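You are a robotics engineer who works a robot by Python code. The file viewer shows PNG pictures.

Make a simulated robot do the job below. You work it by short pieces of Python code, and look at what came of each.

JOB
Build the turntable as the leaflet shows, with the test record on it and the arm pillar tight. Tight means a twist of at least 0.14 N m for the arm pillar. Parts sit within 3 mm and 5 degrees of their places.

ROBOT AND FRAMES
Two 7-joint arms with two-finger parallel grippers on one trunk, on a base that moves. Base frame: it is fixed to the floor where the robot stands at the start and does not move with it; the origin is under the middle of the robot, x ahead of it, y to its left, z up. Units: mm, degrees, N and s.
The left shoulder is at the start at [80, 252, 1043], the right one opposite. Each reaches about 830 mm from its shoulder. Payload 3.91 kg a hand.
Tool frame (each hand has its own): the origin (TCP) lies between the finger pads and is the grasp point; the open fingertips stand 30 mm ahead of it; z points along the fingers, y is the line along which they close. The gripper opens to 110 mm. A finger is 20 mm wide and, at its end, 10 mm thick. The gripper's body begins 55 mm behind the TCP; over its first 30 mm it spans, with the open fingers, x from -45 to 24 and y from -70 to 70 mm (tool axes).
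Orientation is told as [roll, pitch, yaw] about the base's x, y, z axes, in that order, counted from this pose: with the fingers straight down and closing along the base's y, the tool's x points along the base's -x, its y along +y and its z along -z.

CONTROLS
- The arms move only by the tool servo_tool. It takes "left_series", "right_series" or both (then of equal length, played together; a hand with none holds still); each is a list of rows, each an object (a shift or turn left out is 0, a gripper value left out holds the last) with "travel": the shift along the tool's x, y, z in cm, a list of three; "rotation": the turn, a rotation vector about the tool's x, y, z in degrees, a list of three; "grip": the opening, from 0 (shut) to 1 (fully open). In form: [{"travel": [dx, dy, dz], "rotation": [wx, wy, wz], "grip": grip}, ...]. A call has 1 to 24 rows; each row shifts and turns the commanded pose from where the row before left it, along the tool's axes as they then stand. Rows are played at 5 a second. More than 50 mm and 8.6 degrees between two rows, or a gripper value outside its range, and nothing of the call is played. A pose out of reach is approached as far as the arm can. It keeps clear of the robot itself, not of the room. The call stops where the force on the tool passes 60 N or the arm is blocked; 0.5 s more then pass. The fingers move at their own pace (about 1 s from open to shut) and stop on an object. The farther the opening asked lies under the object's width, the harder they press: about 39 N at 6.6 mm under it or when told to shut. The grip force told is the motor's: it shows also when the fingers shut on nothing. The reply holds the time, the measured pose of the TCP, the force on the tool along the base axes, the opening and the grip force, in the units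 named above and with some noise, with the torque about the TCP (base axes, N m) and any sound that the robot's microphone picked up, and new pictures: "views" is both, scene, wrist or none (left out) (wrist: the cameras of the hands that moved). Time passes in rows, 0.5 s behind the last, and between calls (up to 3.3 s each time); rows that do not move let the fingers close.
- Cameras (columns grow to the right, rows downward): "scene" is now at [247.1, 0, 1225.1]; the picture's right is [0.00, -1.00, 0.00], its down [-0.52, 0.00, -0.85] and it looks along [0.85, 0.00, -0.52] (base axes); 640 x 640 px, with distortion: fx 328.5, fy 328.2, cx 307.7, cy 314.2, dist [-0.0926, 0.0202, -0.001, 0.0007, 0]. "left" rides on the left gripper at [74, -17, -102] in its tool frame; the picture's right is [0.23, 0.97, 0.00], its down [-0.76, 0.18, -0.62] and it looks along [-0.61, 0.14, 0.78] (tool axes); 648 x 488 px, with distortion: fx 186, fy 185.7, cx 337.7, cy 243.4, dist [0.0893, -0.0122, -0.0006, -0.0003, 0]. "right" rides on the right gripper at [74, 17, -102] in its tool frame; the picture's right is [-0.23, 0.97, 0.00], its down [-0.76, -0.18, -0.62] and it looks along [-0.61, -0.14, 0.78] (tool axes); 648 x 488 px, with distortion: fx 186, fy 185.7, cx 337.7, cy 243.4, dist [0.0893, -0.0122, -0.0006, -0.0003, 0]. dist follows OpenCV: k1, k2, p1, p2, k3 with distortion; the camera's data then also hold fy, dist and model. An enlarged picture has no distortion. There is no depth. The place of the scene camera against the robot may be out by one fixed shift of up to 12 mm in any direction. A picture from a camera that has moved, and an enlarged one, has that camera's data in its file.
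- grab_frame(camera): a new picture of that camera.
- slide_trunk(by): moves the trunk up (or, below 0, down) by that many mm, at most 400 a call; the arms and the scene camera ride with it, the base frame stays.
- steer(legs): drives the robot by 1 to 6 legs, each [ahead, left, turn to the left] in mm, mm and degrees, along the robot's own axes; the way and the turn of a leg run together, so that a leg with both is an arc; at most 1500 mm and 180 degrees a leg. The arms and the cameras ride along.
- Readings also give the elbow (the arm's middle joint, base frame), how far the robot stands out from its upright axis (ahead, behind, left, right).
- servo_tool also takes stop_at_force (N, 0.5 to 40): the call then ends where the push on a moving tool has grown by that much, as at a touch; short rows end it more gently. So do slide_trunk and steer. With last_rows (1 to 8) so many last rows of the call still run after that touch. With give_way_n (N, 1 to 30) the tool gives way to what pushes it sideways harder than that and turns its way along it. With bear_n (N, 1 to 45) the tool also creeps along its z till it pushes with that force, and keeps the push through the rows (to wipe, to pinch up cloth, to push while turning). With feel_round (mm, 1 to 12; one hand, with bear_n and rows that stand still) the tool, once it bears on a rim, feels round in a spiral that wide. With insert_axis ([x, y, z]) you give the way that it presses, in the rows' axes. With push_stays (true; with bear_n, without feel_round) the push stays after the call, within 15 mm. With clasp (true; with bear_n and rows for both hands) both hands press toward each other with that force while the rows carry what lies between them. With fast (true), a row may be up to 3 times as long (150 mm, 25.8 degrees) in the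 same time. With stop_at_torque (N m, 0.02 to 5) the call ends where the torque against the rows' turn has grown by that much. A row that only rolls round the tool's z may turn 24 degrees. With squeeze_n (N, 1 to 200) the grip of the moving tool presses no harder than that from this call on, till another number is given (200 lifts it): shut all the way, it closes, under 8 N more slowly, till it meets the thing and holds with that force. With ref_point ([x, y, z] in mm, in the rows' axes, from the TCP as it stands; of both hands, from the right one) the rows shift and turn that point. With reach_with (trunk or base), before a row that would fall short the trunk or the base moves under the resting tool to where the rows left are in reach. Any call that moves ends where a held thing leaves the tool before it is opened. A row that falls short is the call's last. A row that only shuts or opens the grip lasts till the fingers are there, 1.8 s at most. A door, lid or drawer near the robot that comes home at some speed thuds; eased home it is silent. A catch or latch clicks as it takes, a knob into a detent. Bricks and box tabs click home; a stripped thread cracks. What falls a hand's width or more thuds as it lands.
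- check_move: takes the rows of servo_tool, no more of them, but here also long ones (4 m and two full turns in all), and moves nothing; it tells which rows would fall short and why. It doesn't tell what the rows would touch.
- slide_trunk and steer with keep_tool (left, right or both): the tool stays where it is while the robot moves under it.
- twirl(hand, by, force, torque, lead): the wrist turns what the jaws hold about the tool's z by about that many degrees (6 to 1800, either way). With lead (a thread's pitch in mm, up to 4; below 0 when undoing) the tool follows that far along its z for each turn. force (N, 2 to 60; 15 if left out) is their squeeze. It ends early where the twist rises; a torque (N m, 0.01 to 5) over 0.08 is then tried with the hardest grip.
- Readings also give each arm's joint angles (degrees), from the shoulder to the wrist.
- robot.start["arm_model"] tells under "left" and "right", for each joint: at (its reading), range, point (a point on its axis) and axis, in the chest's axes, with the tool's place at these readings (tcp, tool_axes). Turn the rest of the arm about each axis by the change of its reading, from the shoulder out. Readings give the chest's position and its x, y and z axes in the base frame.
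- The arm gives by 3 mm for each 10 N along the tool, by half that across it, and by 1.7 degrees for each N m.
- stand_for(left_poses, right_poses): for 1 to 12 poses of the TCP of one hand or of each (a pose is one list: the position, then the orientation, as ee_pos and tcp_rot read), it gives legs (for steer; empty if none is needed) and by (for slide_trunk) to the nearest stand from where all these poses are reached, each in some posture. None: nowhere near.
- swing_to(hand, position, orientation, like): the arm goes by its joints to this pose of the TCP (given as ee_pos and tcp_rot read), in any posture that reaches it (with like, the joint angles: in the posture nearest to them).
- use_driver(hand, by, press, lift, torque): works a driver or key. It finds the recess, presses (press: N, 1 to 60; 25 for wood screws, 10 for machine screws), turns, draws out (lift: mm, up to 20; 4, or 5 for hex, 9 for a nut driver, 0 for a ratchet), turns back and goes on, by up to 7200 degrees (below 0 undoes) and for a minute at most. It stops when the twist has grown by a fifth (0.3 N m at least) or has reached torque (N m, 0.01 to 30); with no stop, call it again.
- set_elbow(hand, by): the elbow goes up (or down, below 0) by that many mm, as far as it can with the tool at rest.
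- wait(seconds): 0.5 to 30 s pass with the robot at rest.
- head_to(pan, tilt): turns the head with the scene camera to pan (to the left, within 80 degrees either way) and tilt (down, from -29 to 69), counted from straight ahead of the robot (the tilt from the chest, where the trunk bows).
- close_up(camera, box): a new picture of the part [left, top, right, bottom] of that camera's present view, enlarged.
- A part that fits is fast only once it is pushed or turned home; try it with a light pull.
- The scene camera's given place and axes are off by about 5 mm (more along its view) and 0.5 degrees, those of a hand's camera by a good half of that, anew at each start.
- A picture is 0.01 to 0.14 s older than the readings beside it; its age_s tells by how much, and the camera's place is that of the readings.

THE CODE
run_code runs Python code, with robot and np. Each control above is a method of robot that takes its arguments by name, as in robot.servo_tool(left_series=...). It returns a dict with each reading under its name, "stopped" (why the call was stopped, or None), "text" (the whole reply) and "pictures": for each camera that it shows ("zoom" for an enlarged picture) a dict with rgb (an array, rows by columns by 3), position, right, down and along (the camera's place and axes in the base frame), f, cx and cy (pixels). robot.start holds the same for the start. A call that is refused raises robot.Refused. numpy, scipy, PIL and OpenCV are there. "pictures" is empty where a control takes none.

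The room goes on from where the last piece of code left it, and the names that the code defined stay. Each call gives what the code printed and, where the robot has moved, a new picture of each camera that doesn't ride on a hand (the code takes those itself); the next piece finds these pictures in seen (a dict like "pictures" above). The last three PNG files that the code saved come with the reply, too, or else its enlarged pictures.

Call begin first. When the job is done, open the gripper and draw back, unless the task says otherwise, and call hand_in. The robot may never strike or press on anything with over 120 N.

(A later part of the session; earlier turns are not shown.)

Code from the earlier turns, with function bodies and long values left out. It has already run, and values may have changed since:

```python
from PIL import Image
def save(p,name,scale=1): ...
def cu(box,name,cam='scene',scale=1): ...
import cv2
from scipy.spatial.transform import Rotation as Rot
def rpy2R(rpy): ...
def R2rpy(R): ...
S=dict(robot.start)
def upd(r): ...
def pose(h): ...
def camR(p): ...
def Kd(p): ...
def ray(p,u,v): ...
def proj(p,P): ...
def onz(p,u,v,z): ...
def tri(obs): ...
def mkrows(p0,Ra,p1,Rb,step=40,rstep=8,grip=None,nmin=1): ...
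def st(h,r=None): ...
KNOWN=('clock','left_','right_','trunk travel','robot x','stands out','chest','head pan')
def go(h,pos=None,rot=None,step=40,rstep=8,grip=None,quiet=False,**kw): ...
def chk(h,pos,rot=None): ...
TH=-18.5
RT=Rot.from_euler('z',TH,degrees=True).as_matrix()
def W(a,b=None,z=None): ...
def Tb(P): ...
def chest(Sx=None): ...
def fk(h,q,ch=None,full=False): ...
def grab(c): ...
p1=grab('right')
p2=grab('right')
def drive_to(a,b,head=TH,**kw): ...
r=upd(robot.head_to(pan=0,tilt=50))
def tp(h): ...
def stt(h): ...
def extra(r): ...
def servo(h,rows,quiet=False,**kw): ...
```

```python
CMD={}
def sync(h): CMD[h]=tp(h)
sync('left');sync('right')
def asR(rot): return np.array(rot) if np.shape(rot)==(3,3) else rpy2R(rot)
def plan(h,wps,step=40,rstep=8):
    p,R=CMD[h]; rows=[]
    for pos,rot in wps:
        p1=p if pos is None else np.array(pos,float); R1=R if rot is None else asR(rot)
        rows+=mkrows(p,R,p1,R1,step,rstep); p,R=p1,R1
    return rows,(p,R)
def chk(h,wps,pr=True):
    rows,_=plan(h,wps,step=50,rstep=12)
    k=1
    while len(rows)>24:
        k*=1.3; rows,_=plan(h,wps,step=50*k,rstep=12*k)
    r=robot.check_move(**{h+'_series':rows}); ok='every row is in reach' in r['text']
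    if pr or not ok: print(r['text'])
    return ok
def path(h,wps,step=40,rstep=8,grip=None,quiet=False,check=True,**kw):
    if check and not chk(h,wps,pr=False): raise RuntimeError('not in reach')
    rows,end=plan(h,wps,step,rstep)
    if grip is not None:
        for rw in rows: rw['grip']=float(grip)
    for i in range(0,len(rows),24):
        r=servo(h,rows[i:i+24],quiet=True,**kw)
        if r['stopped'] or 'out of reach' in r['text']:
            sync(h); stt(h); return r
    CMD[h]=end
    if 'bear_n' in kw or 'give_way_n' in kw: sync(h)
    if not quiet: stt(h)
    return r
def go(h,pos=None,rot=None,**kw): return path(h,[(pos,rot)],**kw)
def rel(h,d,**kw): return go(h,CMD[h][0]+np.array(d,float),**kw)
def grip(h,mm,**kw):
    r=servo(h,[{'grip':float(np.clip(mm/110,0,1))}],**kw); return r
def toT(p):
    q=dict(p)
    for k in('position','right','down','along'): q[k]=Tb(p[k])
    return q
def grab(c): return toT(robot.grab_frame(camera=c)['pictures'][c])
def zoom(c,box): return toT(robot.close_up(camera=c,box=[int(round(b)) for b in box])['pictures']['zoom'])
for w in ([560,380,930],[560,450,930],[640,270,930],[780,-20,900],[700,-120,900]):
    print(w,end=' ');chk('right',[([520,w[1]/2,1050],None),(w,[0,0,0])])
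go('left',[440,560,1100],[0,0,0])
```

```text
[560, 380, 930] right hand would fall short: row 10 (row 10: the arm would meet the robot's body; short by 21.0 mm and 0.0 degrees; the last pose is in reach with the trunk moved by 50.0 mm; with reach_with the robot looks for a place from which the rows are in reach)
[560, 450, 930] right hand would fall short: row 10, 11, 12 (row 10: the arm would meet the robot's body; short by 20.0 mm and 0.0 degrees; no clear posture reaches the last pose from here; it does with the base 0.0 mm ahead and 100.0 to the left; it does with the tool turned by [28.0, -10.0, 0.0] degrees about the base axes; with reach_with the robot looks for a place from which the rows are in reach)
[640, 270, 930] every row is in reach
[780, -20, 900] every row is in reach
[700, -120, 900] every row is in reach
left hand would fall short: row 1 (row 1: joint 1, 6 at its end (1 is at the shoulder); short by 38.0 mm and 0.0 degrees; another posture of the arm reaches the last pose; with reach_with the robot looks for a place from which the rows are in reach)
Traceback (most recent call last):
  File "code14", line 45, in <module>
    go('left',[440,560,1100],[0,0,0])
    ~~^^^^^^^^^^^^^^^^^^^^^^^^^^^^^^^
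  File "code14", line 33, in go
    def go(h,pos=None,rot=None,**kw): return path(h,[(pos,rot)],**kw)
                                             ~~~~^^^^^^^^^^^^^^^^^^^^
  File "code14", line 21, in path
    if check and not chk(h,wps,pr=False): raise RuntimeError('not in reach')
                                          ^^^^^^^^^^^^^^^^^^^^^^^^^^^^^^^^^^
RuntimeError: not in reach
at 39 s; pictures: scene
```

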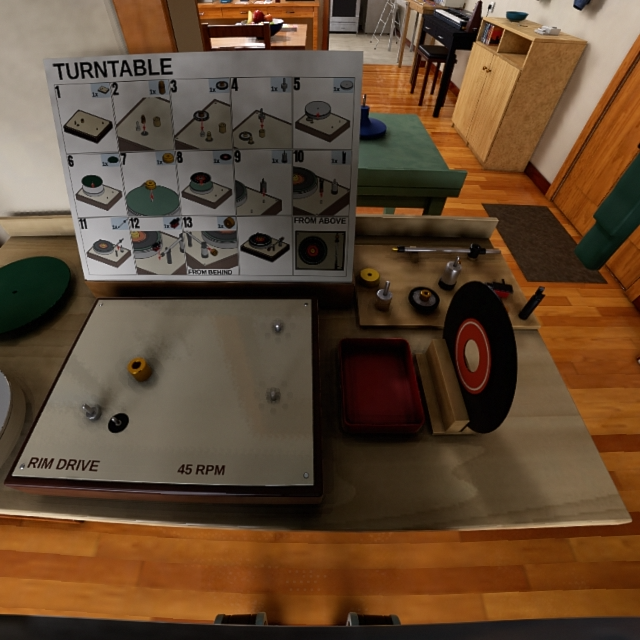

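```python
def trunk(by,**kw):
    r=upd(robot.slide_trunk(by=by,**kw)); extra(r); sync('left');sync('right')
    c,C=chest(); print('chest',Tb(c),'bow',np.degrees(np.arcsin(-C[2,0])),S['trunk travel left (down, up)'],r['stopped']); stt('left');stt('right')
trunk(110)
for w in ([560,380,930],[505,450,860],[640,270,860],[830,-20,810],[700,-120,800]):
    print(w,end=' ');chk('right',[([520,w[1]/2,1050],None),(w,[0,0,0])])
print(S['right_joint angles'],S['left_joint angles'],S['head pan, tilt'])
```

```text
chest [ 170.26  219.47 1161.7 ] bow 25.23297695168363 [-416.0, 98.0] None
left: T [ 442.51  518.93 1235.  ] rpy [-0.   0.1  0. ] F [ 0.35 -0.09  0.1 ] Tq [ 0.04 -0.01 -0.02] open 109.8 gf 0.0 
right: T [ 530.36  -36.08 1189.9 ] rpy [ 0.1 -0.1  0.2] F [-0.22 -0.92 -0.3 ] Tq [0.02 0.02 0.02] open 109.9 gf 0.0 
[560, 380, 930] every row is in reach
[505, 450, 860] right hand would fall short: row 11, 12 (row 11: the arm would meet the robot's body; short by 24.0 mm and 0.0 degrees; no clear posture reaches the last pose from here; it does with the base 71.0 mm ahead and 71.0 to the left; it does with the tool turned by [14.0, -5.0, 0.0] degrees about the base axes; with reach_with the robot looks for a place from which the rows are in reach)
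[640, 270, 860] every row is in reach
[830, -20, 810] right hand would fall short: row 11 (row 11: joint 7 at its end (1 is at the shoulder); short by 19.0 mm and 0.0 degrees; the last pose is in reach with the trunk moved by -50.0 mm; with reach_with the robot looks for a place from which the rows are in reach)
[700, -120, 800] every row is in reach
[134.9, 52.2, -72.2, 111.6, -64.4, 115.1, -112.9] [159.5, 63.3, -86.8, 119.2, 131.4, -115.2, 66.1] [0.0, 50.1]
at 41 s; pictures: scene
```

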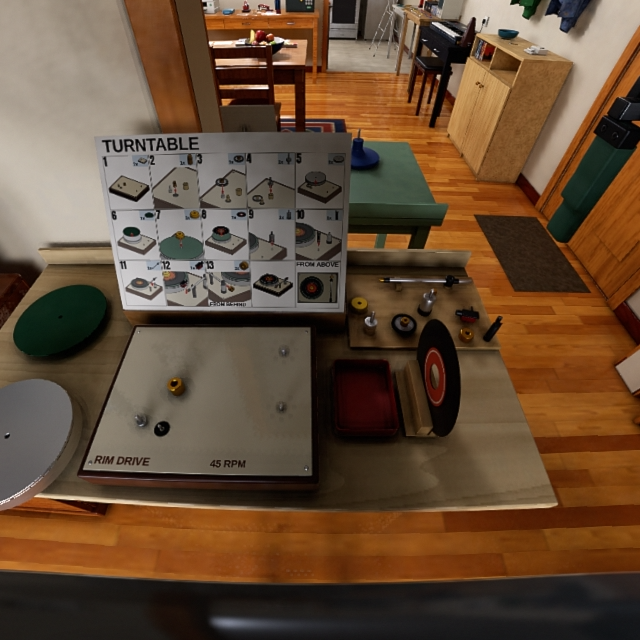

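```python
path('right',[([540,100,1050],[0,0,0]),([560,330,920],[0,0,0])])
print(S['right_joint angles'],Tb(S['right_elbow']))
p=grab('right');save(p,'a.png',1.5)
uv=proj(p,[571.6,443.7,845]);print(uv)
uv=proj(p,[539,268.5,835]);print(uv)
z=zoom('right',[uv[0]-60,uv[1]-60,uv[0]+60,uv[1]+60]);save(z,'b.png');print({k:v for k,v in z.items() if k!='rgb'},z['rgb'].shape)
```

```text
right: T [561.88 328.57 920.3 ] rpy [ 0.1 -0.1  0.2] F [ 0.38 -0.19  0.3 ] Tq [ 0.05 -0.03 -0.01] open 109.9 gf 0.1 
[114.8, -4.9, -97.5, 82.7, -89.4, 82.4, -92.6] [ 518.17   25.85 1148.3 ]
[463.78 174.08]
[272.69 179.97]
{'position': array([ 486.88,  345.97, 1020.9 ]), 'right': array([0.22, 0.97, 0.  ]), 'down': array([ 0.76, -0.18,  0.62]), 'along': array([ 0.61, -0.14, -0.78]), 'f': 781.4, 'cx': 586.2, 'cy': 501.1, 'age_s': 0.038} (488, 648, 3)
at 44 s; pictures: scene, a.png, b.png
```

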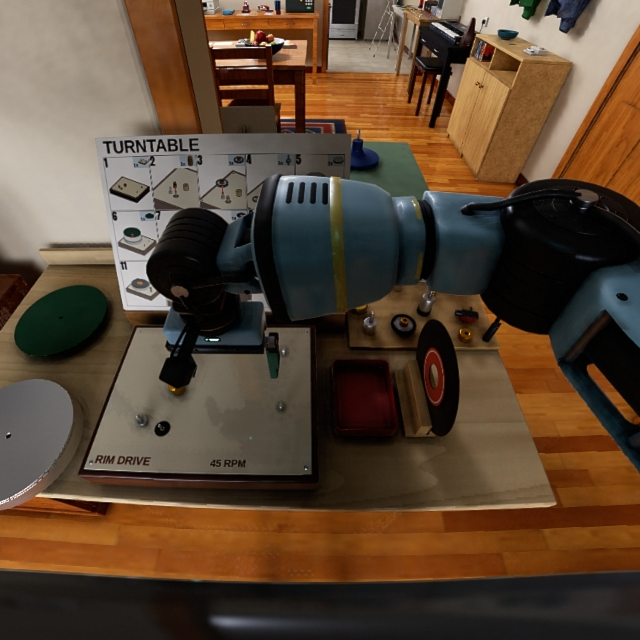

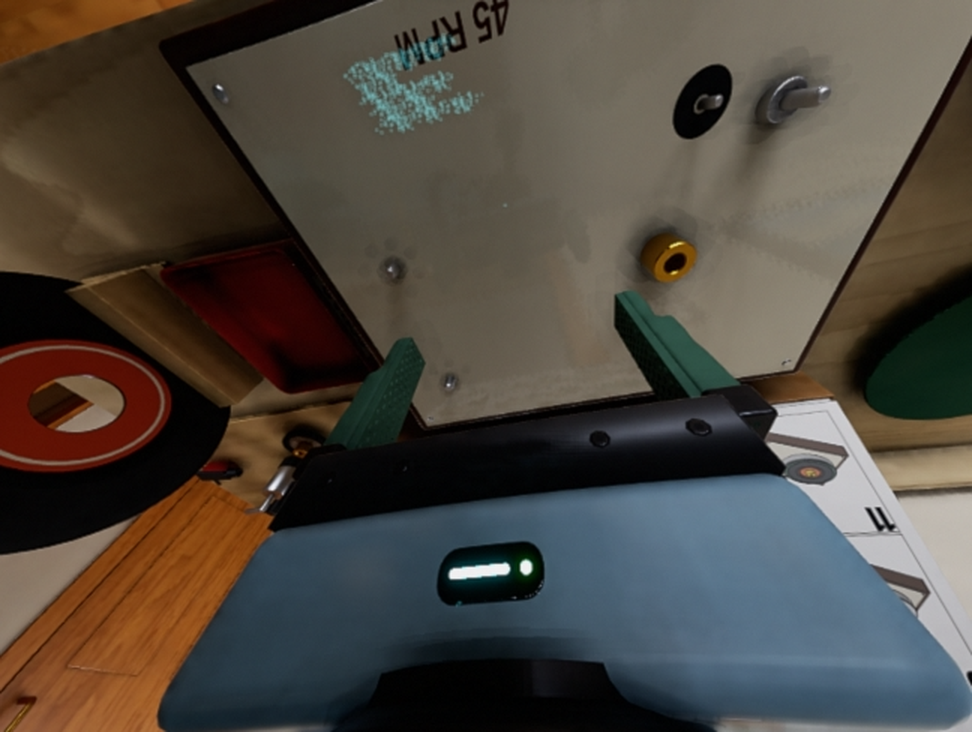

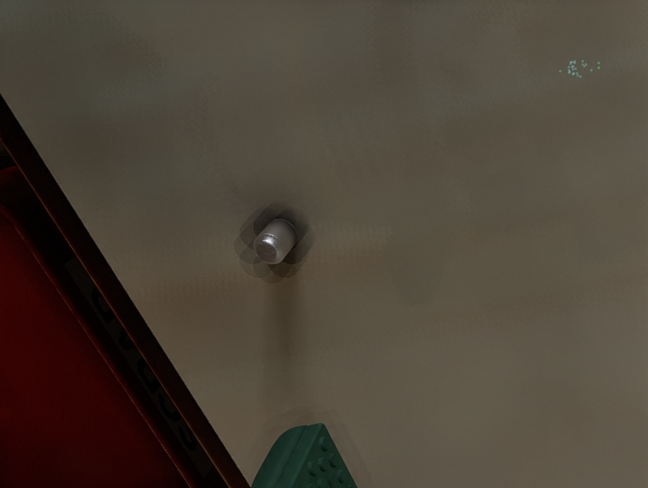

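```python
_drive=drive_to
def drive_to(a,b,head=TH,**kw):
    r=_drive(a,b,head,**kw); sync('left');sync('right'); return r
go('right',[520,300,950],[0,0,0])
drive_to(160,390)
stt('right')
def zat(c,P,half=40,p=None):
    p=p or grab(c)
    uv=proj(p,P); H,Wd=p['rgb'].shape[:2]
    hw=half*Wd/H
    u=np.clip(uv[0],hw,Wd-hw);v=np.clip(uv[1],half,H-half)
    z=zoom(c,[u-hw,v-half,u+hw,v+half]); z['cam']=c; return z
for yaw in (0,-45,-90,-135,-180,45):
    print(yaw,end=' '); chk('right',[([545,445,930],[0,0,yaw/2]),([545,445,930],[0,0,yaw])])
```

```text
right: T [520.01 300.85 948.  ] rpy [ 0.2 -0.3  0.2] F [-0.82 -0.38 -0.4 ] Tq [0.02 0.01 0.04] open 109.9 gf 0.1 
robot at [159.53 392.4    0.  ] -18.5 None stands out [461.0, 284.0, 604.0, 309.0]
right: T [551.25 473.8  948.4 ] rpy [ 0.1 -0.2  0.3] F [ 0.35 -0.41 -0.3 ] Tq [0.01 0.03 0.01] open 109.9 gf 0.1 
0 every row is in reach
-45 every row is in reach
-90 every row is in reach
-135 every row is in reach
-180 every row is in reach
45 every row is in reach
at 47 s; pictures: scene
```

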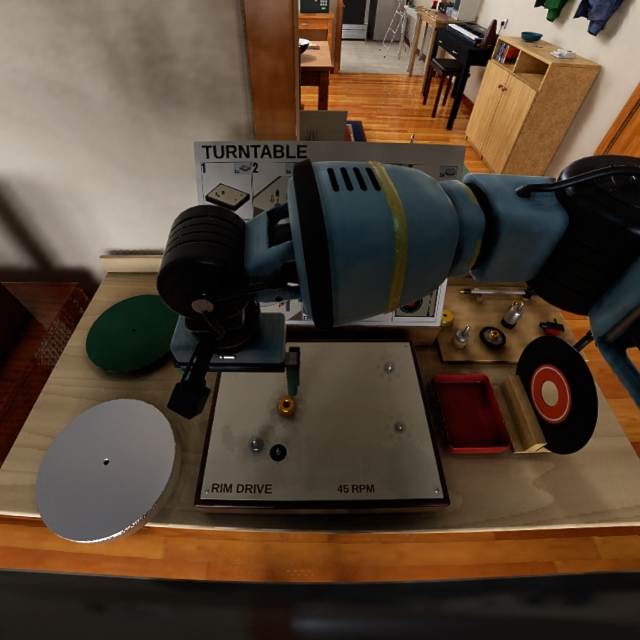

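```python
BEAR=np.array([571.,436,848]); MOT=np.array([505.,445,830])
calV=[]
def calview(h,pos,rot,pts,half=40):
    go(h,pos,rot,quiet=True); upd(robot.wait(seconds=0.5))
    p=grab(h); out=[zat(h,P,half,p) for P in pts]
    return out
for pos,rot in [([555,440,915],[0,0,0]),([555,440,915],[0,0,50]),([560,440,1000],[0,0,0]),([540,430,915],[0,0,-60]),([530,430,915],[0,0,-120]),([510,440,915],[0,0,-179]),([510,440,1000],[0,0,-179]),([540,440,1000],[0,0,-90]),([560,380,920],[0,0,-30]),([570,500,920],[0,0,0])]:
    calV.append(calview('right',pos,rot,[BEAR,MOT]))
def sheet(ims,name,cols=4,w=400):
    ims=[Image.fromarray(i) if isinstance(i,np.ndarray) else i for i in ims]
    h=int(w*ims[0].height/ims[0].width); rows=(len(ims)+cols-1)//cols
    o=Image.new('RGB',(cols*w,rows*h))
    for k,i in enumerate(ims): o.paste(i.resize((w,int(w*i.height/i.width)),Image.LANCZOS),((k%cols)*w,(k//cols)*h))
    o.save(name)
sheet([v[0]['rgb'] for v in calV],'a.png',4,320);sheet([v[1]['rgb'] for v in calV],'b.png',4,320)
```

```text
at 70 s; pictures: scene, a.png, b.png
```

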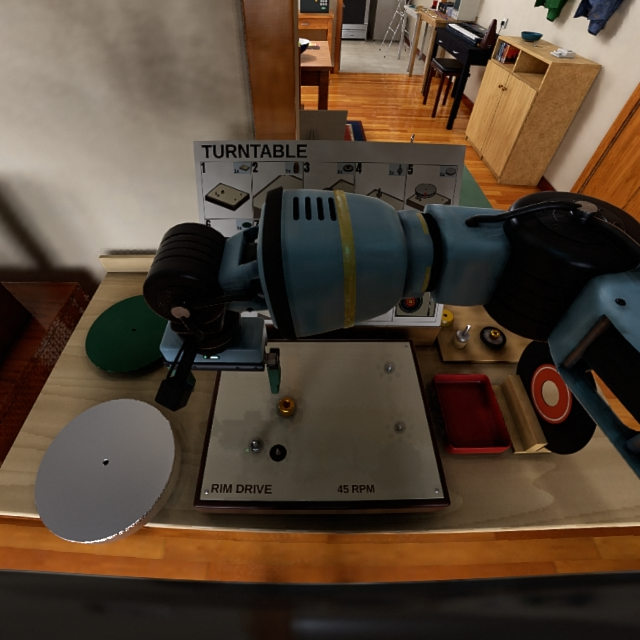

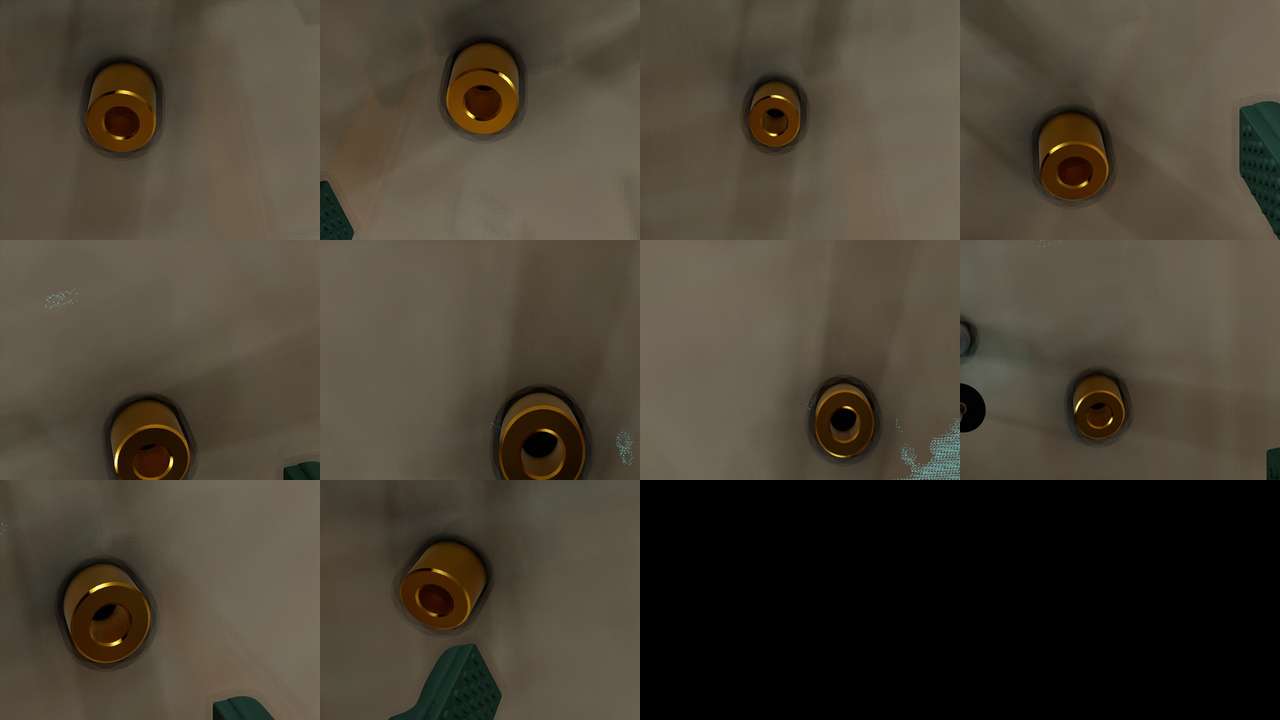

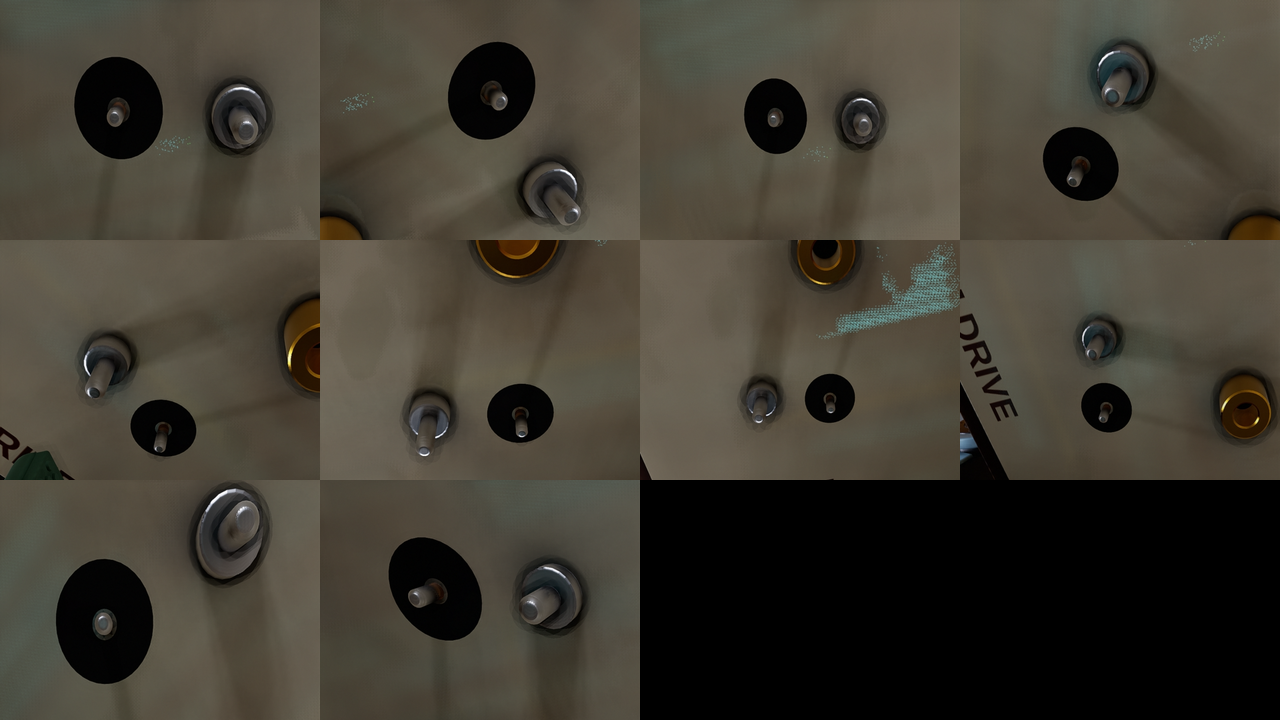

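```python
from scipy.optimize import least_squares
CAL={'right':np.zeros(6),'left':np.zeros(6),'scene':np.zeros(6)}
def fixp(p,c=None):
    # returns corrected copy (c: dt in camera axes, rotvec deg in camera axes)
    if p.get('fixed'): p=p['raw']
    c=CAL[p['cam']] if c is None else c
    R=camR(p); q=dict(p); q['position']=np.array(p['position'])+R@c[:3]
    R2=R@Rot.from_rotvec(np.radians(c[3:])).as_matrix()
    q['right'],q['down'],q['along']=R2.T; q['fixed']=True;q['raw']=p
    return q
def rays(p,uv):
    K,d=Kd(p); uv=np.array(uv,float).reshape(-1,1,2)
    xy=cv2.undistortPointsIter(uv,K,d,None,None,(3,50,1e-10))[:,0] if d.any() else (uv[:,0]-K[:2,2])/[K[0,0],K[1,1]]
    D=np.c_[xy,np.ones(len(xy))]@camR(p).T
    return np.array(p['position'],float),D/np.linalg.norm(D,axis=1)[:,None]
def sil(p,uv,c,prof):
    # prof: list of (z,r) ; signed horizontal distance of rays from solid of revolution
    o,D=rays(p,uv); prof=np.array(prof,float); best=np.full(len(D),1e9)
    s=D[:,:2]/D[:,2:3]
    for (z0,r0),(z1,r1) in zip(prof[:-1],prof[1:]):
        n=2 if abs(z1-z0)<1e-6 else max(3,int(abs(z1-z0)/0.5))
        for t in np.linspace(0,1,min(n,40)):
            z=z0+(z1-z0)*t
            best=np.minimum(best,np.linalg.norm(o[:2]+s*(z-o[2])-c[:2],axis=1)-(r0+(r1-r0)*t))
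    return best
def contour(mask,near=None,step=3,amin=300):
    cs,_=cv2.findContours(mask.astype(np.uint8),cv2.RETR_EXTERNAL,cv2.CHAIN_APPROX_NONE)
    cs=[c for c in cs if cv2.contourArea(c)>amin]
    c=max(cs,key=cv2.contourArea) if near is None else max(cs,key=lambda c:cv2.pointPolygonTest(c,(float(near[0]),float(near[1])),True))
    c=c[:,0].astype(float); H,Wd=mask.shape
    return c[(c[:,0]>2)&(c[:,1]>2)&(c[:,0]<Wd-3)&(c[:,1]<H-3)][::step]
def brass(im):
    im=cv2.GaussianBlur(im,(0,0),1).astype(float); return ((im[...,0]-im[...,2])>0.55*im[...,0])&(im[...,0]>35)
def dark(im,t=40): return cv2.GaussianBlur(im,(0,0),1).max(2)<t
obsB=[(v[0],contour(brass(v[0]['rgb']))) for v in calV]
obsM=[]
for v in calV:
    m=cv2.morphologyEx(dark(v[1]['rgb'],45).astype(np.uint8),cv2.MORPH_OPEN,np.ones((9,9)))
    obsM.append((v[1],contour(m,near=proj(v[1],[500,446,828]))))
def res(x,cal=True,sep=False):
    c=x[:6] if cal else np.zeros(6); out=[]
    for p,uv in obsM: out.append(sil(fixp(p,c),uv,x[6:8],[(x[8],x[9]),(x[8],x[9])]))
    for p,uv in obsB: out.append(sil(fixp(p,c),uv,x[10:12],[(x[8],x[13]),(x[12]-0.8,x[13]),(x[12],x[13]-0.8)]))
    return out if sep else np.concatenate(out+[c*0.05])
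x0=np.r_[np.zeros(6),502,445,828,13,568,436,850,12]
s=least_squares(res,x0,loss='soft_l1',f_scale=0.2);print(s.x, np.median(abs(s.fun)))
print([round(float(np.sqrt(np.mean(o**2))),2) for o in res(s.x,sep=True)])
xc=s.x
# per view shift
for k,(p,uv) in enumerate(obsM):
    q=least_squares(lambda c:sil(fixp(p,xc[:6]),uv,c,[(xc[8],xc[9])]*2),xc[6:8],loss='soft_l1',f_scale=.2)
    p2,uv2=obsB[k]
    q2=least_squares(lambda c:sil(fixp(p2,xc[:6]),uv2,c,[(xc[8],xc[13]),(xc[12]-0.8,xc[13]),(xc[12],xc[13]-0.8)]),xc[10:12],loss='soft_l1',f_scale=.2)
    print(k,q.x-xc[6:8],q2.x-xc[10:12])
```

```text
[   1.93 -204.16  246.98    0.69   -0.82   -0.59  493.02  436.4   512.51   12.39  556.82  425.87  538.73   10.36] 0.5646961032095703
[0.72, 0.37, 0.81, 18.45, 15.57, 1.77, 0.86, 17.49, 0.59, 0.42, 0.6, 0.43, 0.99, 0.66, 1.58, 1.9, 0.61, 1.4, 0.38, 1.36]
0 [ 0.57 -0.8 ] [0.43 0.2 ]
1 [-0.01  0.11] [-0.01  0.21]
2 [ 0.74 -0.81] [1.23 0.05]
3 [25.08 23.13] [-0.07 -0.52]
4 [ 2.66 33.88] [-1.13 -2.89]
5 [-2.49 -0.48] [-1.03 -0.21]
6 [ 0.51 -0.73] [ 0.2  -0.42]
7 [-0.19 28.94] [-1.08 -1.75]
8 [-0.49 -0.55] [-0.06  0.12]
9 [-0.48 -0.17] [-0.67  2.2 ]
at 70 s; pictures: none, as the robot has not moved
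```

```python
for pos,rot in [([560,440,925],[25,0,0]),([560,420,925],[-20,0,0]),([545,440,920],[0,-25,0]),([570,440,940],[0,15,0]),([545,440,925],[0,-25,-60])]:
    try: calV.append(calview('right',pos,rot,[BEAR-[4,0,0],MOT-[4,0,0]]))
    except RuntimeError as e: print(e)
go('right',[560,440,940],[0,0,0])
def getobs(V):
    oB=[(v[0],contour(brass(v[0]['rgb']))) for v in V]; oM=[]
    for v in V:
        m=cv2.morphologyEx(dark(v[1]['rgb'],45).astype(np.uint8),cv2.MORPH_OPEN,np.ones((9,9)))
        m2=cv2.morphologyEx(dark(v[1]['rgb'],22).astype(np.uint8),cv2.MORPH_OPEN,np.ones((11,11)))
        c=contour(m2).mean(0)
        oM.append((v[1],contour(m,near=c)))
    return oB,oM
obsB,obsM=getobs(calV)
def res(x,cal=True,sep=False):
    c=x[:6] if cal else np.zeros(6); out=[]
    for p,uv in obsM: out.append(sil(fixp(p,c),uv,x[6:8],[(x[8],x[9]),(x[8],x[9])]))
    for p,uv in obsB: out.append(sil(fixp(p,c),uv,x[10:12],[(x[8],x[13]),(x[12]-0.8,x[13]),(x[12],x[13]-0.8)]))
    return out if sep else np.concatenate(out+[c*0.1])
s=least_squares(res,x0,loss='soft_l1',f_scale=0.2);print(s.x, np.median(abs(s.fun)))
print([round(float(np.sqrt(np.mean(o**2))),2) for o in res(s.x,sep=True)])
xc=s.x
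def perview():
  for k,(p,uv) in enumerate(obsM):
    q=least_squares(lambda c:sil(fixp(p,xc[:6]),uv,c,[(xc[8],xc[9])]*2),xc[6:8],loss='soft_l1',f_scale=.2)
    p2,uv2=obsB[k]
    q2=least_squares(lambda c:sil(fixp(p2,xc[:6]),uv2,c,[(xc[8],xc[13]),(xc[12]-0.8,xc[13]),(xc[12],xc[13]-0.8)]),xc[10:12],loss='soft_l1',f_scale=.2)
    print(k,q.x-xc[6:8],q2.x-xc[10:12])
perview()
```

```text
right: T [560.65 440.35 939.8 ] rpy [0.2 0.  0. ] F [-0.06 -0.44  0.1 ] Tq [-0.04  0.01 -0.04] open 109.9 gf 0.1 
[ -1.04  -1.02  -8.33   0.81   0.    -0.91 492.48 434.8  839.36  12.05 557.14 425.58 861.65  10.83] 0.35954955881863526
[0.61, 0.23, 0.28, 0.19, 2.38, 0.54, 1.24, 0.32, 0.72, 0.17, 0.35, 0.52, 0.16, 0.5, 2.91, 0.61, 0.36, 0.62, 0.28, 1.08, 2.07, 0.33, 0.33, 0.58, 0.39, 0.58, 0.46, 0.21, 0.71, 0.8]
0 [-0.55 -0.64] [-0.52 -0.56]
1 [ 0.32 -0.  ] [0.35 0.1 ]
2 [ 0.3  -0.24] [ 0.68 -0.2 ]
3 [-0.24 -0.09] [-0.18  0.01]
4 [-0.17 -1.5 ] [-0.5  -1.82]
5 [-0.72  0.1 ] [-0.94  0.19]
6 [1.72 0.08] [0.03 0.07]
7 [0.36 0.13] [ 0.1  -0.14]
8 [-1.01  0.08] [-0.57  0.04]
9 [0.2  0.13] [-0.03  0.42]
10 [-0.49  0.02] [-0.45  0.24]
11 [-0.    0.71] [-0.02  0.49]
12 [ 0.17 -0.  ] [ 0.2  -0.16]
13 [-0.42 -0.55] [-0.17 -0.51]
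14 [1.06 0.38] [0.81 0.47]
at 83 s; pictures: scene, 181_zoom.png, 186_zoom.png, 187_zoom.png
```

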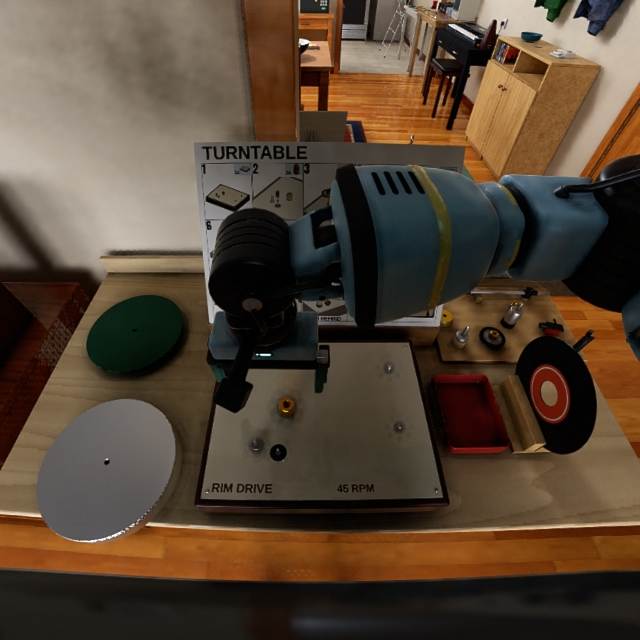

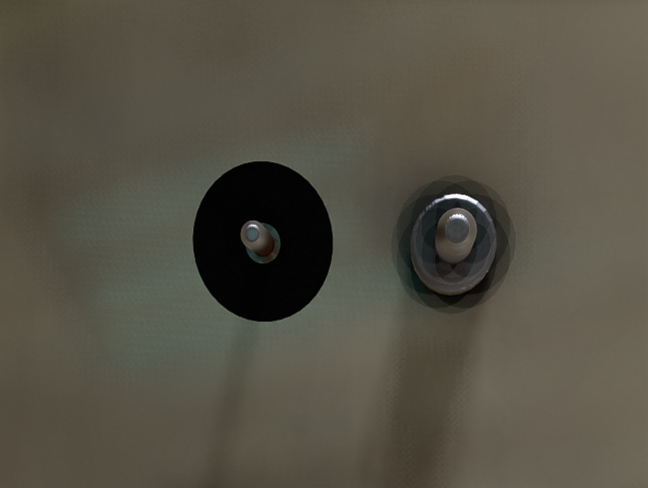

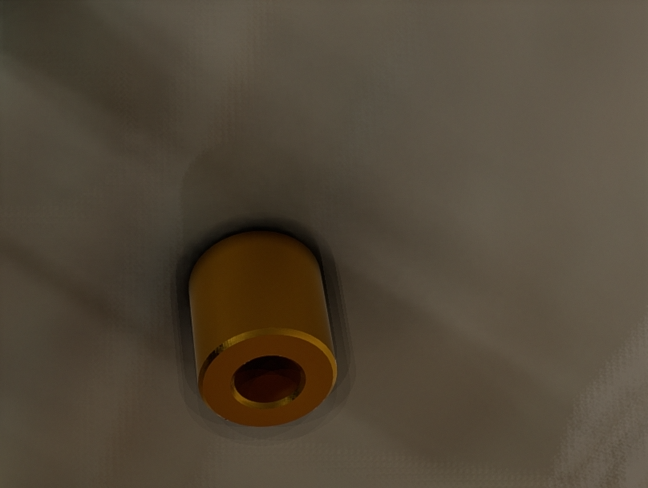

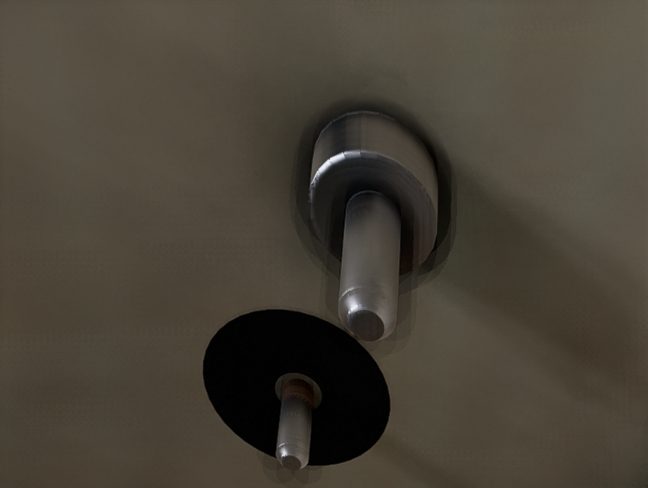

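```python
go('right',[560,340,930],[0,0,0])
def toolpic(h,p):
    # express picture in tool frame using nominal mount
    q=dict(p); sg=1 if h=='right' else -1
    P,R=tp(h)
    q['position']=np.array([74,17*sg,-102.]); Rc=R.T@camR(p)
    q['right'],q['down'],q['along']=Rc.T
    return q
p=grab('right');p['cam']='right';P,R=tp('right');print(R.T@(p['position']-P)); print(R.T@camR(p))
FV=[]
for o in (110,50,16):
    grip('right',o);upd(robot.wait(seconds=0.5))
    P,R=tp('right');o=S['right_opening']
    p=grab('right')
    for sg in(1,-1):
        FV.append((o,sg,toolpic('right',zat('right',P+R@[0,sg*o/2,20],36,p))))
sheet([f[2]['rgb'] for f in FV[:4]],'a.png',2,648);sheet([f[2]['rgb'] for f in FV[4:]],'b.png',2,648)
grip('right',110)
```

```text
right: T [560.98 338.18 931.  ] rpy [ 0.2 -0.2 -0.1] F [0.51 0.7  0.3 ] Tq [ 0.03 -0.01  0.02] open 109.9 gf 0.0 
[  74.3    19.65 -100.99]
[[-0.23 -0.76 -0.61]
 [ 0.97 -0.18 -0.14]
 [-0.   -0.62  0.78]]
right: T [561.17 338.24 930.9 ] rpy [ 0.2 -0.1 -0.1] F [-0.28 -0.41  0.  ] Tq [-0.02  0.06  0.01] open 109.9 gf 0.0 
right: T [561.14 338.65 930.8 ] rpy [ 0.1 -0.1 -0.1] F [ 0.16  0.47 -0.2 ] Tq [ 0.   -0.03  0.01] open 49.5 gf 0.1 
right: T [561.14 338.65 930.8 ] rpy [ 0.1 -0.1 -0.1] F [-0.32 -0.32 -0.3 ] Tq [0.02 0.03 0.01] open 15.5 gf 0.0 
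right: T [561.14 338.65 930.8 ] rpy [ 0.1 -0.1 -0.1] F [-0.25  0.44 -0.2 ] Tq [-0.02  0.   -0.05] open 109.5 gf 0.1
at 89 s; pictures: scene, a.png, b.png
```

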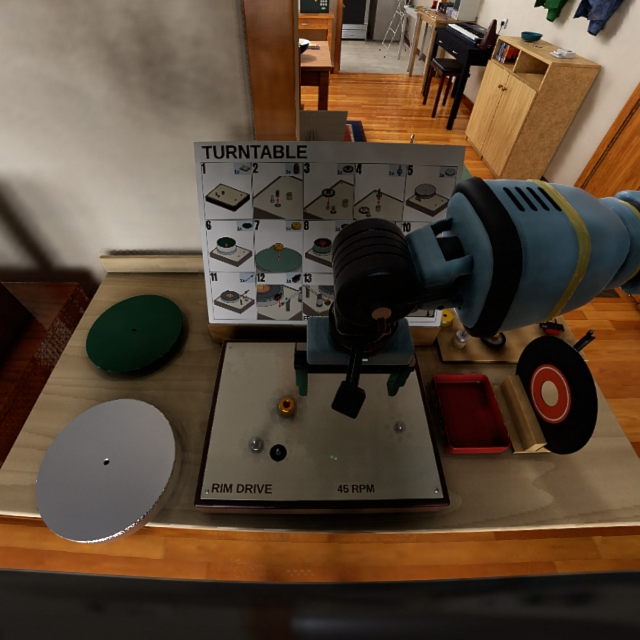

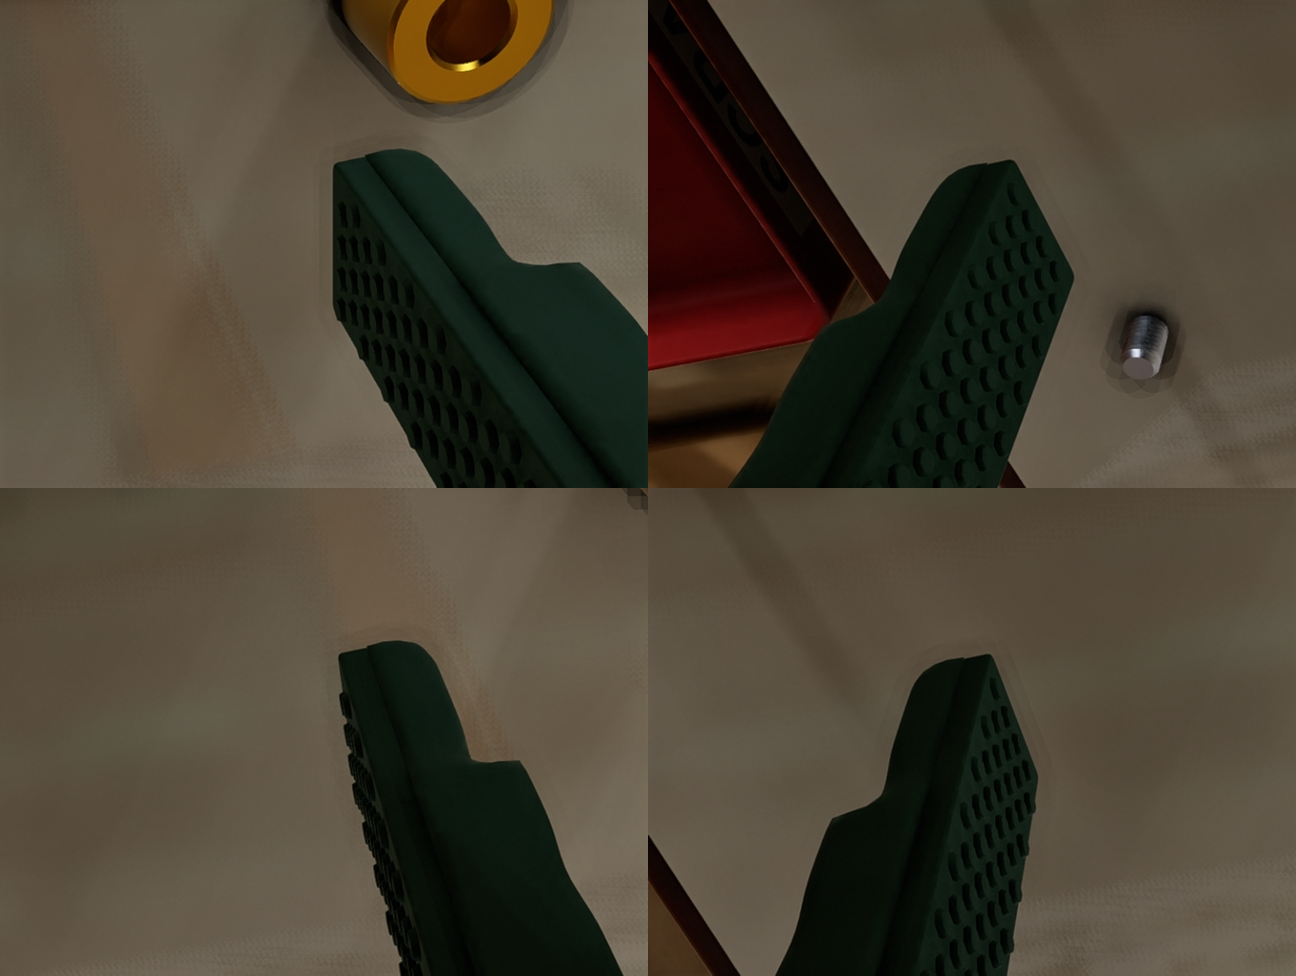

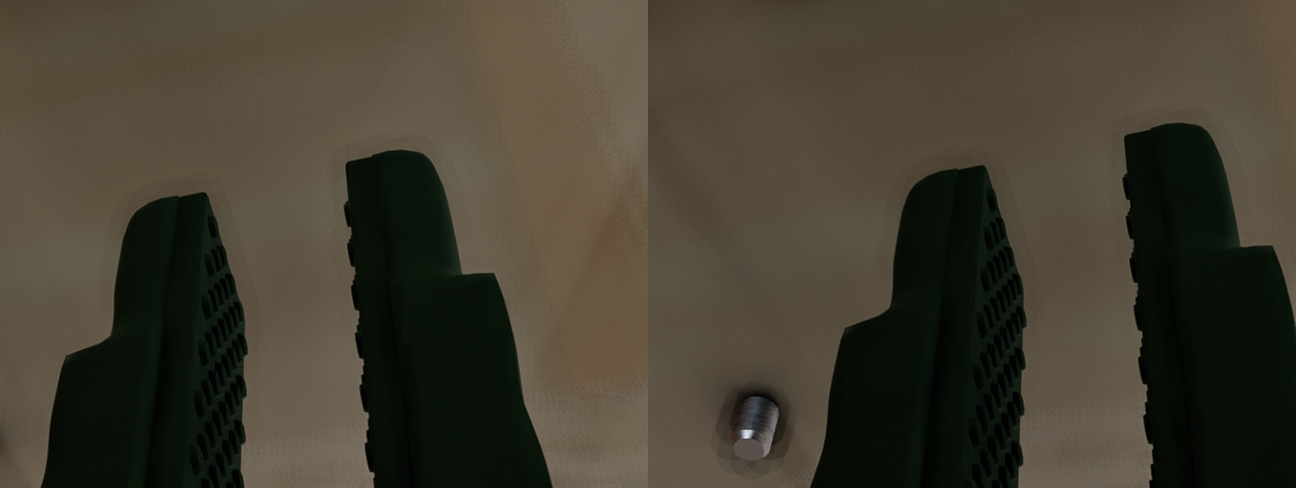

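```python
r=robot.grab_frame(camera='right');print(r.keys()); print(r['text'])
def camtool(h):
    r=servo(h,[{},{}],quiet=True,views='wrist'); 
    p=toT(r['pictures'][h]) if h in r['pictures'] else grab(h)
    P,R=tp(h); return R.T@(p['position']-P),R.T@camR(p),P,R
for pos,rot in [([560,340,930],[0,0,0]),([560,340,930],[0,0,-90]),([540,340,930],[0,0,-170]),([560,340,1030],[0,0,-80]),([560,440,940],[0,-25,0]),([560,440,940],[0,0,0])]:
    go('right',pos,rot,quiet=True); t,Rc,P,R=camtool('right'); print(t,R@t-R@[74,17,-102],Rot.from_matrix(Rc).as_euler('xyz',degrees=True))
```

```text
dict_keys(['stopped', 'text', 'taken', 'pictures'])
taken
[  74.06   18.87 -101.2 ] [-0.06  1.87 -0.8 ] [-38.54  -0.03 103.1 ]
[  73.2    18.42 -102.  ] [ 1.41 -0.81 -0.  ] [-38.59  -0.07 103.23]
[  74.06   16.06 -102.87] [-0.1   0.94  0.87] [-38.59   0.03 103.17]
[  74.82   17.91 -100.9 ] [ 0.75  0.97 -1.1 ] [-38.46   0.12 103.18]
[  74.22   15.99 -101.96] [-0.18 -1.02 -0.13] [-38.35   0.01 103.15]
[  73.3    17.38 -103.06] [0.7  0.37 1.05] [-38.56   0.   103.13]
at 104 s; pictures: scene
```

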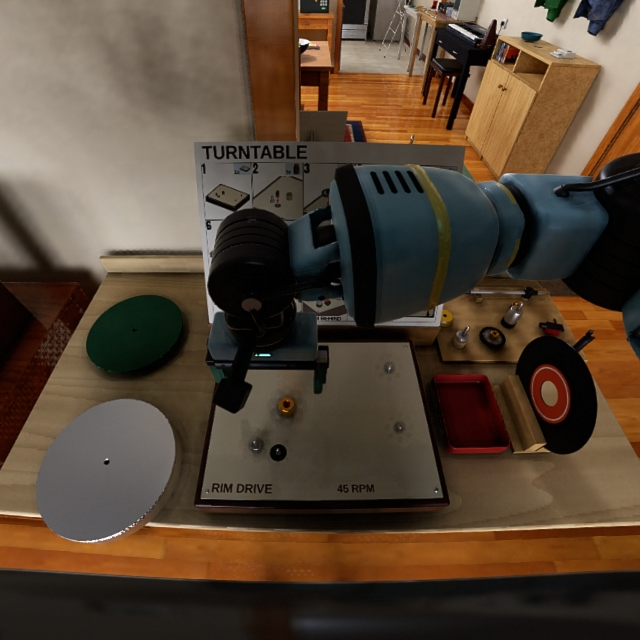

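```python
go('right',[555,430,915],[0,0,0])
MOT=np.array([492.5,434.8,839.4]);BEAR=np.array([557.1,425.6,861.6])
def motdisc(z):
    m=cv2.morphologyEx(dark(z['rgb'],45).astype(np.uint8),cv2.MORPH_OPEN,np.ones((9,9)))
    m2=cv2.morphologyEx(dark(z['rgb'],22).astype(np.uint8),cv2.MORPH_OPEN,np.ones((11,11)))
    return contour(m,near=contour(m2).mean(0))
log=[]
for d in [[0,0,0],[0,0,0],[0,.5,0],[0,.5,0],[0,.5,0],[0,.5,0],[0,.5,0],[0,.5,0],[0,-.5,0],[0,-.5,0],[0,-.5,0],[1,0,0],[1,0,0],[1,0,0],[0,10,0],[0,-10,0],[0,0,20],[0,0,-20],[10,0,0],[-10,0,0]]:
    rel('right',d,quiet=True,check=False); upd(robot.wait(seconds=.5))
    z=zat('right',MOT); uv=motdisc(z)
    q=least_squares(lambda c:sil(fixp(z,xc[:6]),uv,c,[(xc[8],xc[9])]*2),xc[6:8],loss='soft_l1',f_scale=.2).x
    true=z['position'][:2]-(q-xc[6:8])
    P,R=tp('right'); c=CMD['right'][0]
    Pf=Tb(fk('right',S['right_joint angles'])[0])
    off=np.array([-74,17,102])
    print(d,'cmd',c,'| img-cmd',true-off[:2]-c[:2],'| read-cmd',P-c,'| cam-cmd',z['position']-off-c,'| fk-cmd',Pf-c,'|',R2rpy(R))
save(z,'a.png',.3)
```

```text
right: T [555.41 431.11 912.3 ] rpy [-0.1  0.2  0.1] F [ 0.48 -0.79  0.3 ] Tq [ 0.01 -0.02  0.02] open 109.5 gf 0.0 
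[0, 0, 0] cmd [555. 430. 915.] | img-cmd [1.29 2.08] | read-cmd [ 0.44  1.33 -2.4 ] | cam-cmd [ 1.94  2.47 -2.4 ] | fk-cmd [ 1.89  2.04 -1.01] | [-0.2  0.2  0.1]
[0, 0, 0] cmd [555. 430. 915.] | img-cmd [1.26 2.08] | read-cmd [ 0.31  1.4  -2.4 ] | cam-cmd [ 1.94  2.47 -2.5 ] | fk-cmd [ 1.89  2.04 -1.01] | [-0.2  0.2  0.1]
[0, 0.5, 0] cmd [555.  430.5 915. ] | img-cmd [1.29 1.58] | read-cmd [ 0.44  0.83 -2.4 ] | cam-cmd [ 1.94  1.97 -2.4 ] | fk-cmd [ 1.89  1.54 -1.01] | [-0.2  0.2  0.1]
[0, 0.5, 0] cmd [555. 431. 915.] | img-cmd [1.29 1.07] | read-cmd [ 0.44  0.33 -2.4 ] | cam-cmd [ 1.97  1.37 -2.5 ] | fk-cmd [ 1.89  1.04 -1.01] | [-0.2  0.2  0.1]
[0, 0.5, 0] cmd [555.  431.5 915. ] | img-cmd [1.04 1.61] | read-cmd [ 0.41  1.83 -2.2 ] | cam-cmd [ 1.88  0.84 -1.  ] | fk-cmd [ 1.69  1.29 -0.44] | [-0.2  0.2  0.1]
[0, 0.5, 0] cmd [555. 432. 915.] | img-cmd [1.02 1.09] | read-cmd [ 0.41  1.33 -2.2 ] | cam-cmd [ 1.88  0.34 -1.1 ] | fk-cmd [ 1.72  0.69 -0.44] | [-0.1  0.2  0.1]
[0, 0.5, 0] cmd [555.  432.5 915. ] | img-cmd [1.03 1.35] | read-cmd [0.47 0.95 0.1 ] | cam-cmd [ 1.46  1.39 -0.3 ] | fk-cmd [1.44 1.51 0.7 ] | [-0.2  0.2  0.1]
[0, 0.5, 0] cmd [555. 433. 915.] | img-cmd [1.03 0.82] | read-cmd [0.37 0.42 0.1 ] | cam-cmd [ 1.49  0.79 -0.4 ] | fk-cmd [1.47 0.91 0.7 ] | [-0.1  0.2  0.1]
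[0, -0.5, 0] cmd [555.  432.5 915. ] | img-cmd [0.87 0.25] | read-cmd [ 0.75 -0.53 -0.7 ] | cam-cmd [1.27 1.01 0.1 ] | fk-cmd [1.89 0.27 0.72] | [-0.1  0.2  0.1]
[0, -0.5, 0] cmd [555. 432. 915.] | img-cmd [0.83 0.8 ] | read-cmd [ 0.72  0.06 -0.7 ] | cam-cmd [1.15 1.57 0.1 ] | fk-cmd [1.89 0.77 0.72] | [-0.1  0.2  0.1]
[0, -0.5, 0] cmd [555.  431.5 915. ] | img-cmd [1.1 0.1] | read-cmd [ 0.19 -0.36  0.4 ] | cam-cmd [ 1.37 -0.17 -1.  ] | fk-cmd [1.71 0.12 0.74] | [-0.1  0.2  0.1]
[1, 0, 0] cmd [556.  431.5 915. ] | img-cmd [0.9  0.62] | read-cmd [ 0.92  0.75 -1.3 ] | cam-cmd [ 1.48  0.62 -0.3 ] | fk-cmd [1.87 0.1  0.75] | [-0.1  0.2  0.1]
[1, 0, 0] cmd [557.  431.5 915. ] | img-cmd [0.96 0.28] | read-cmd [0.21 0.21 0.1 ] | cam-cmd [1.68 1.44 0.5 ] | fk-cmd [2.06 0.1  0.75] | [-0.2  0.2  0.1]
[1, 0, 0] cmd [558.  431.5 915. ] | img-cmd [0.97 1.37] | read-cmd [ 0.16  1.8  -0.4 ] | cam-cmd [ 0.52  1.92 -0.2 ] | fk-cmd [1.87 1.67 1.31] | [-0.2  0.2  0.1]
[0, 10, 0] cmd [558.  441.5 915. ] | img-cmd [0.71 0.87] | read-cmd [ 0.15  1.6  -1.  ] | cam-cmd [ 1.71  1.28 -0.3 ] | fk-cmd [1.79 1.03 1.15] | [-0.1  0.2  0.1]
[0, -10, 0] cmd [558.  431.5 915. ] | img-cmd [0.68 0.9 ] | read-cmd [ 0.32  0.37 -0.5 ] | cam-cmd [ 1.12  1.38 -1.  ] | fk-cmd [1.84 1.37 0.72] | [-0.1  0.2  0.1]
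[0, 0, 20] cmd [558.  431.5 935. ] | img-cmd [0.48 1.77] | read-cmd [-1.3   0.15 -0.6 ] | cam-cmd [ 0.55  2.77 -0.4 ] | fk-cmd [0.74 1.43 0.62] | [-0.2  0.2  0.1]
[0, 0, -20] cmd [558.  431.5 915. ] | img-cmd [0.9  0.04] | read-cmd [-0.19  0.31 -0.7 ] | cam-cmd [1.22 0.15 0.1 ] | fk-cmd [ 1.76 -0.14  0.72] | [-0.1  0.2  0.1]
[10, 0, 0] cmd [568.  431.5 915. ] | img-cmd [1.29 0.38] | read-cmd [0.85 0.1  0.  ] | cam-cmd [1.08 0.92 0.4 ] | fk-cmd [1.93 0.6  1.3 ] | [-0.1  0.2  0.1]
[-10, 0, 0] cmd [558.  431.5 915. ] | img-cmd [0.92 0.5 ] | read-cmd [ 0.35 -0.67 -0.8 ] | cam-cmd [ 2.1   0.97 -0.6 ] | fk-cmd [1.24 0.91 0.7 ] | [-0.1  0.2  0.1]
at 124 s; pictures: scene, a.png
```

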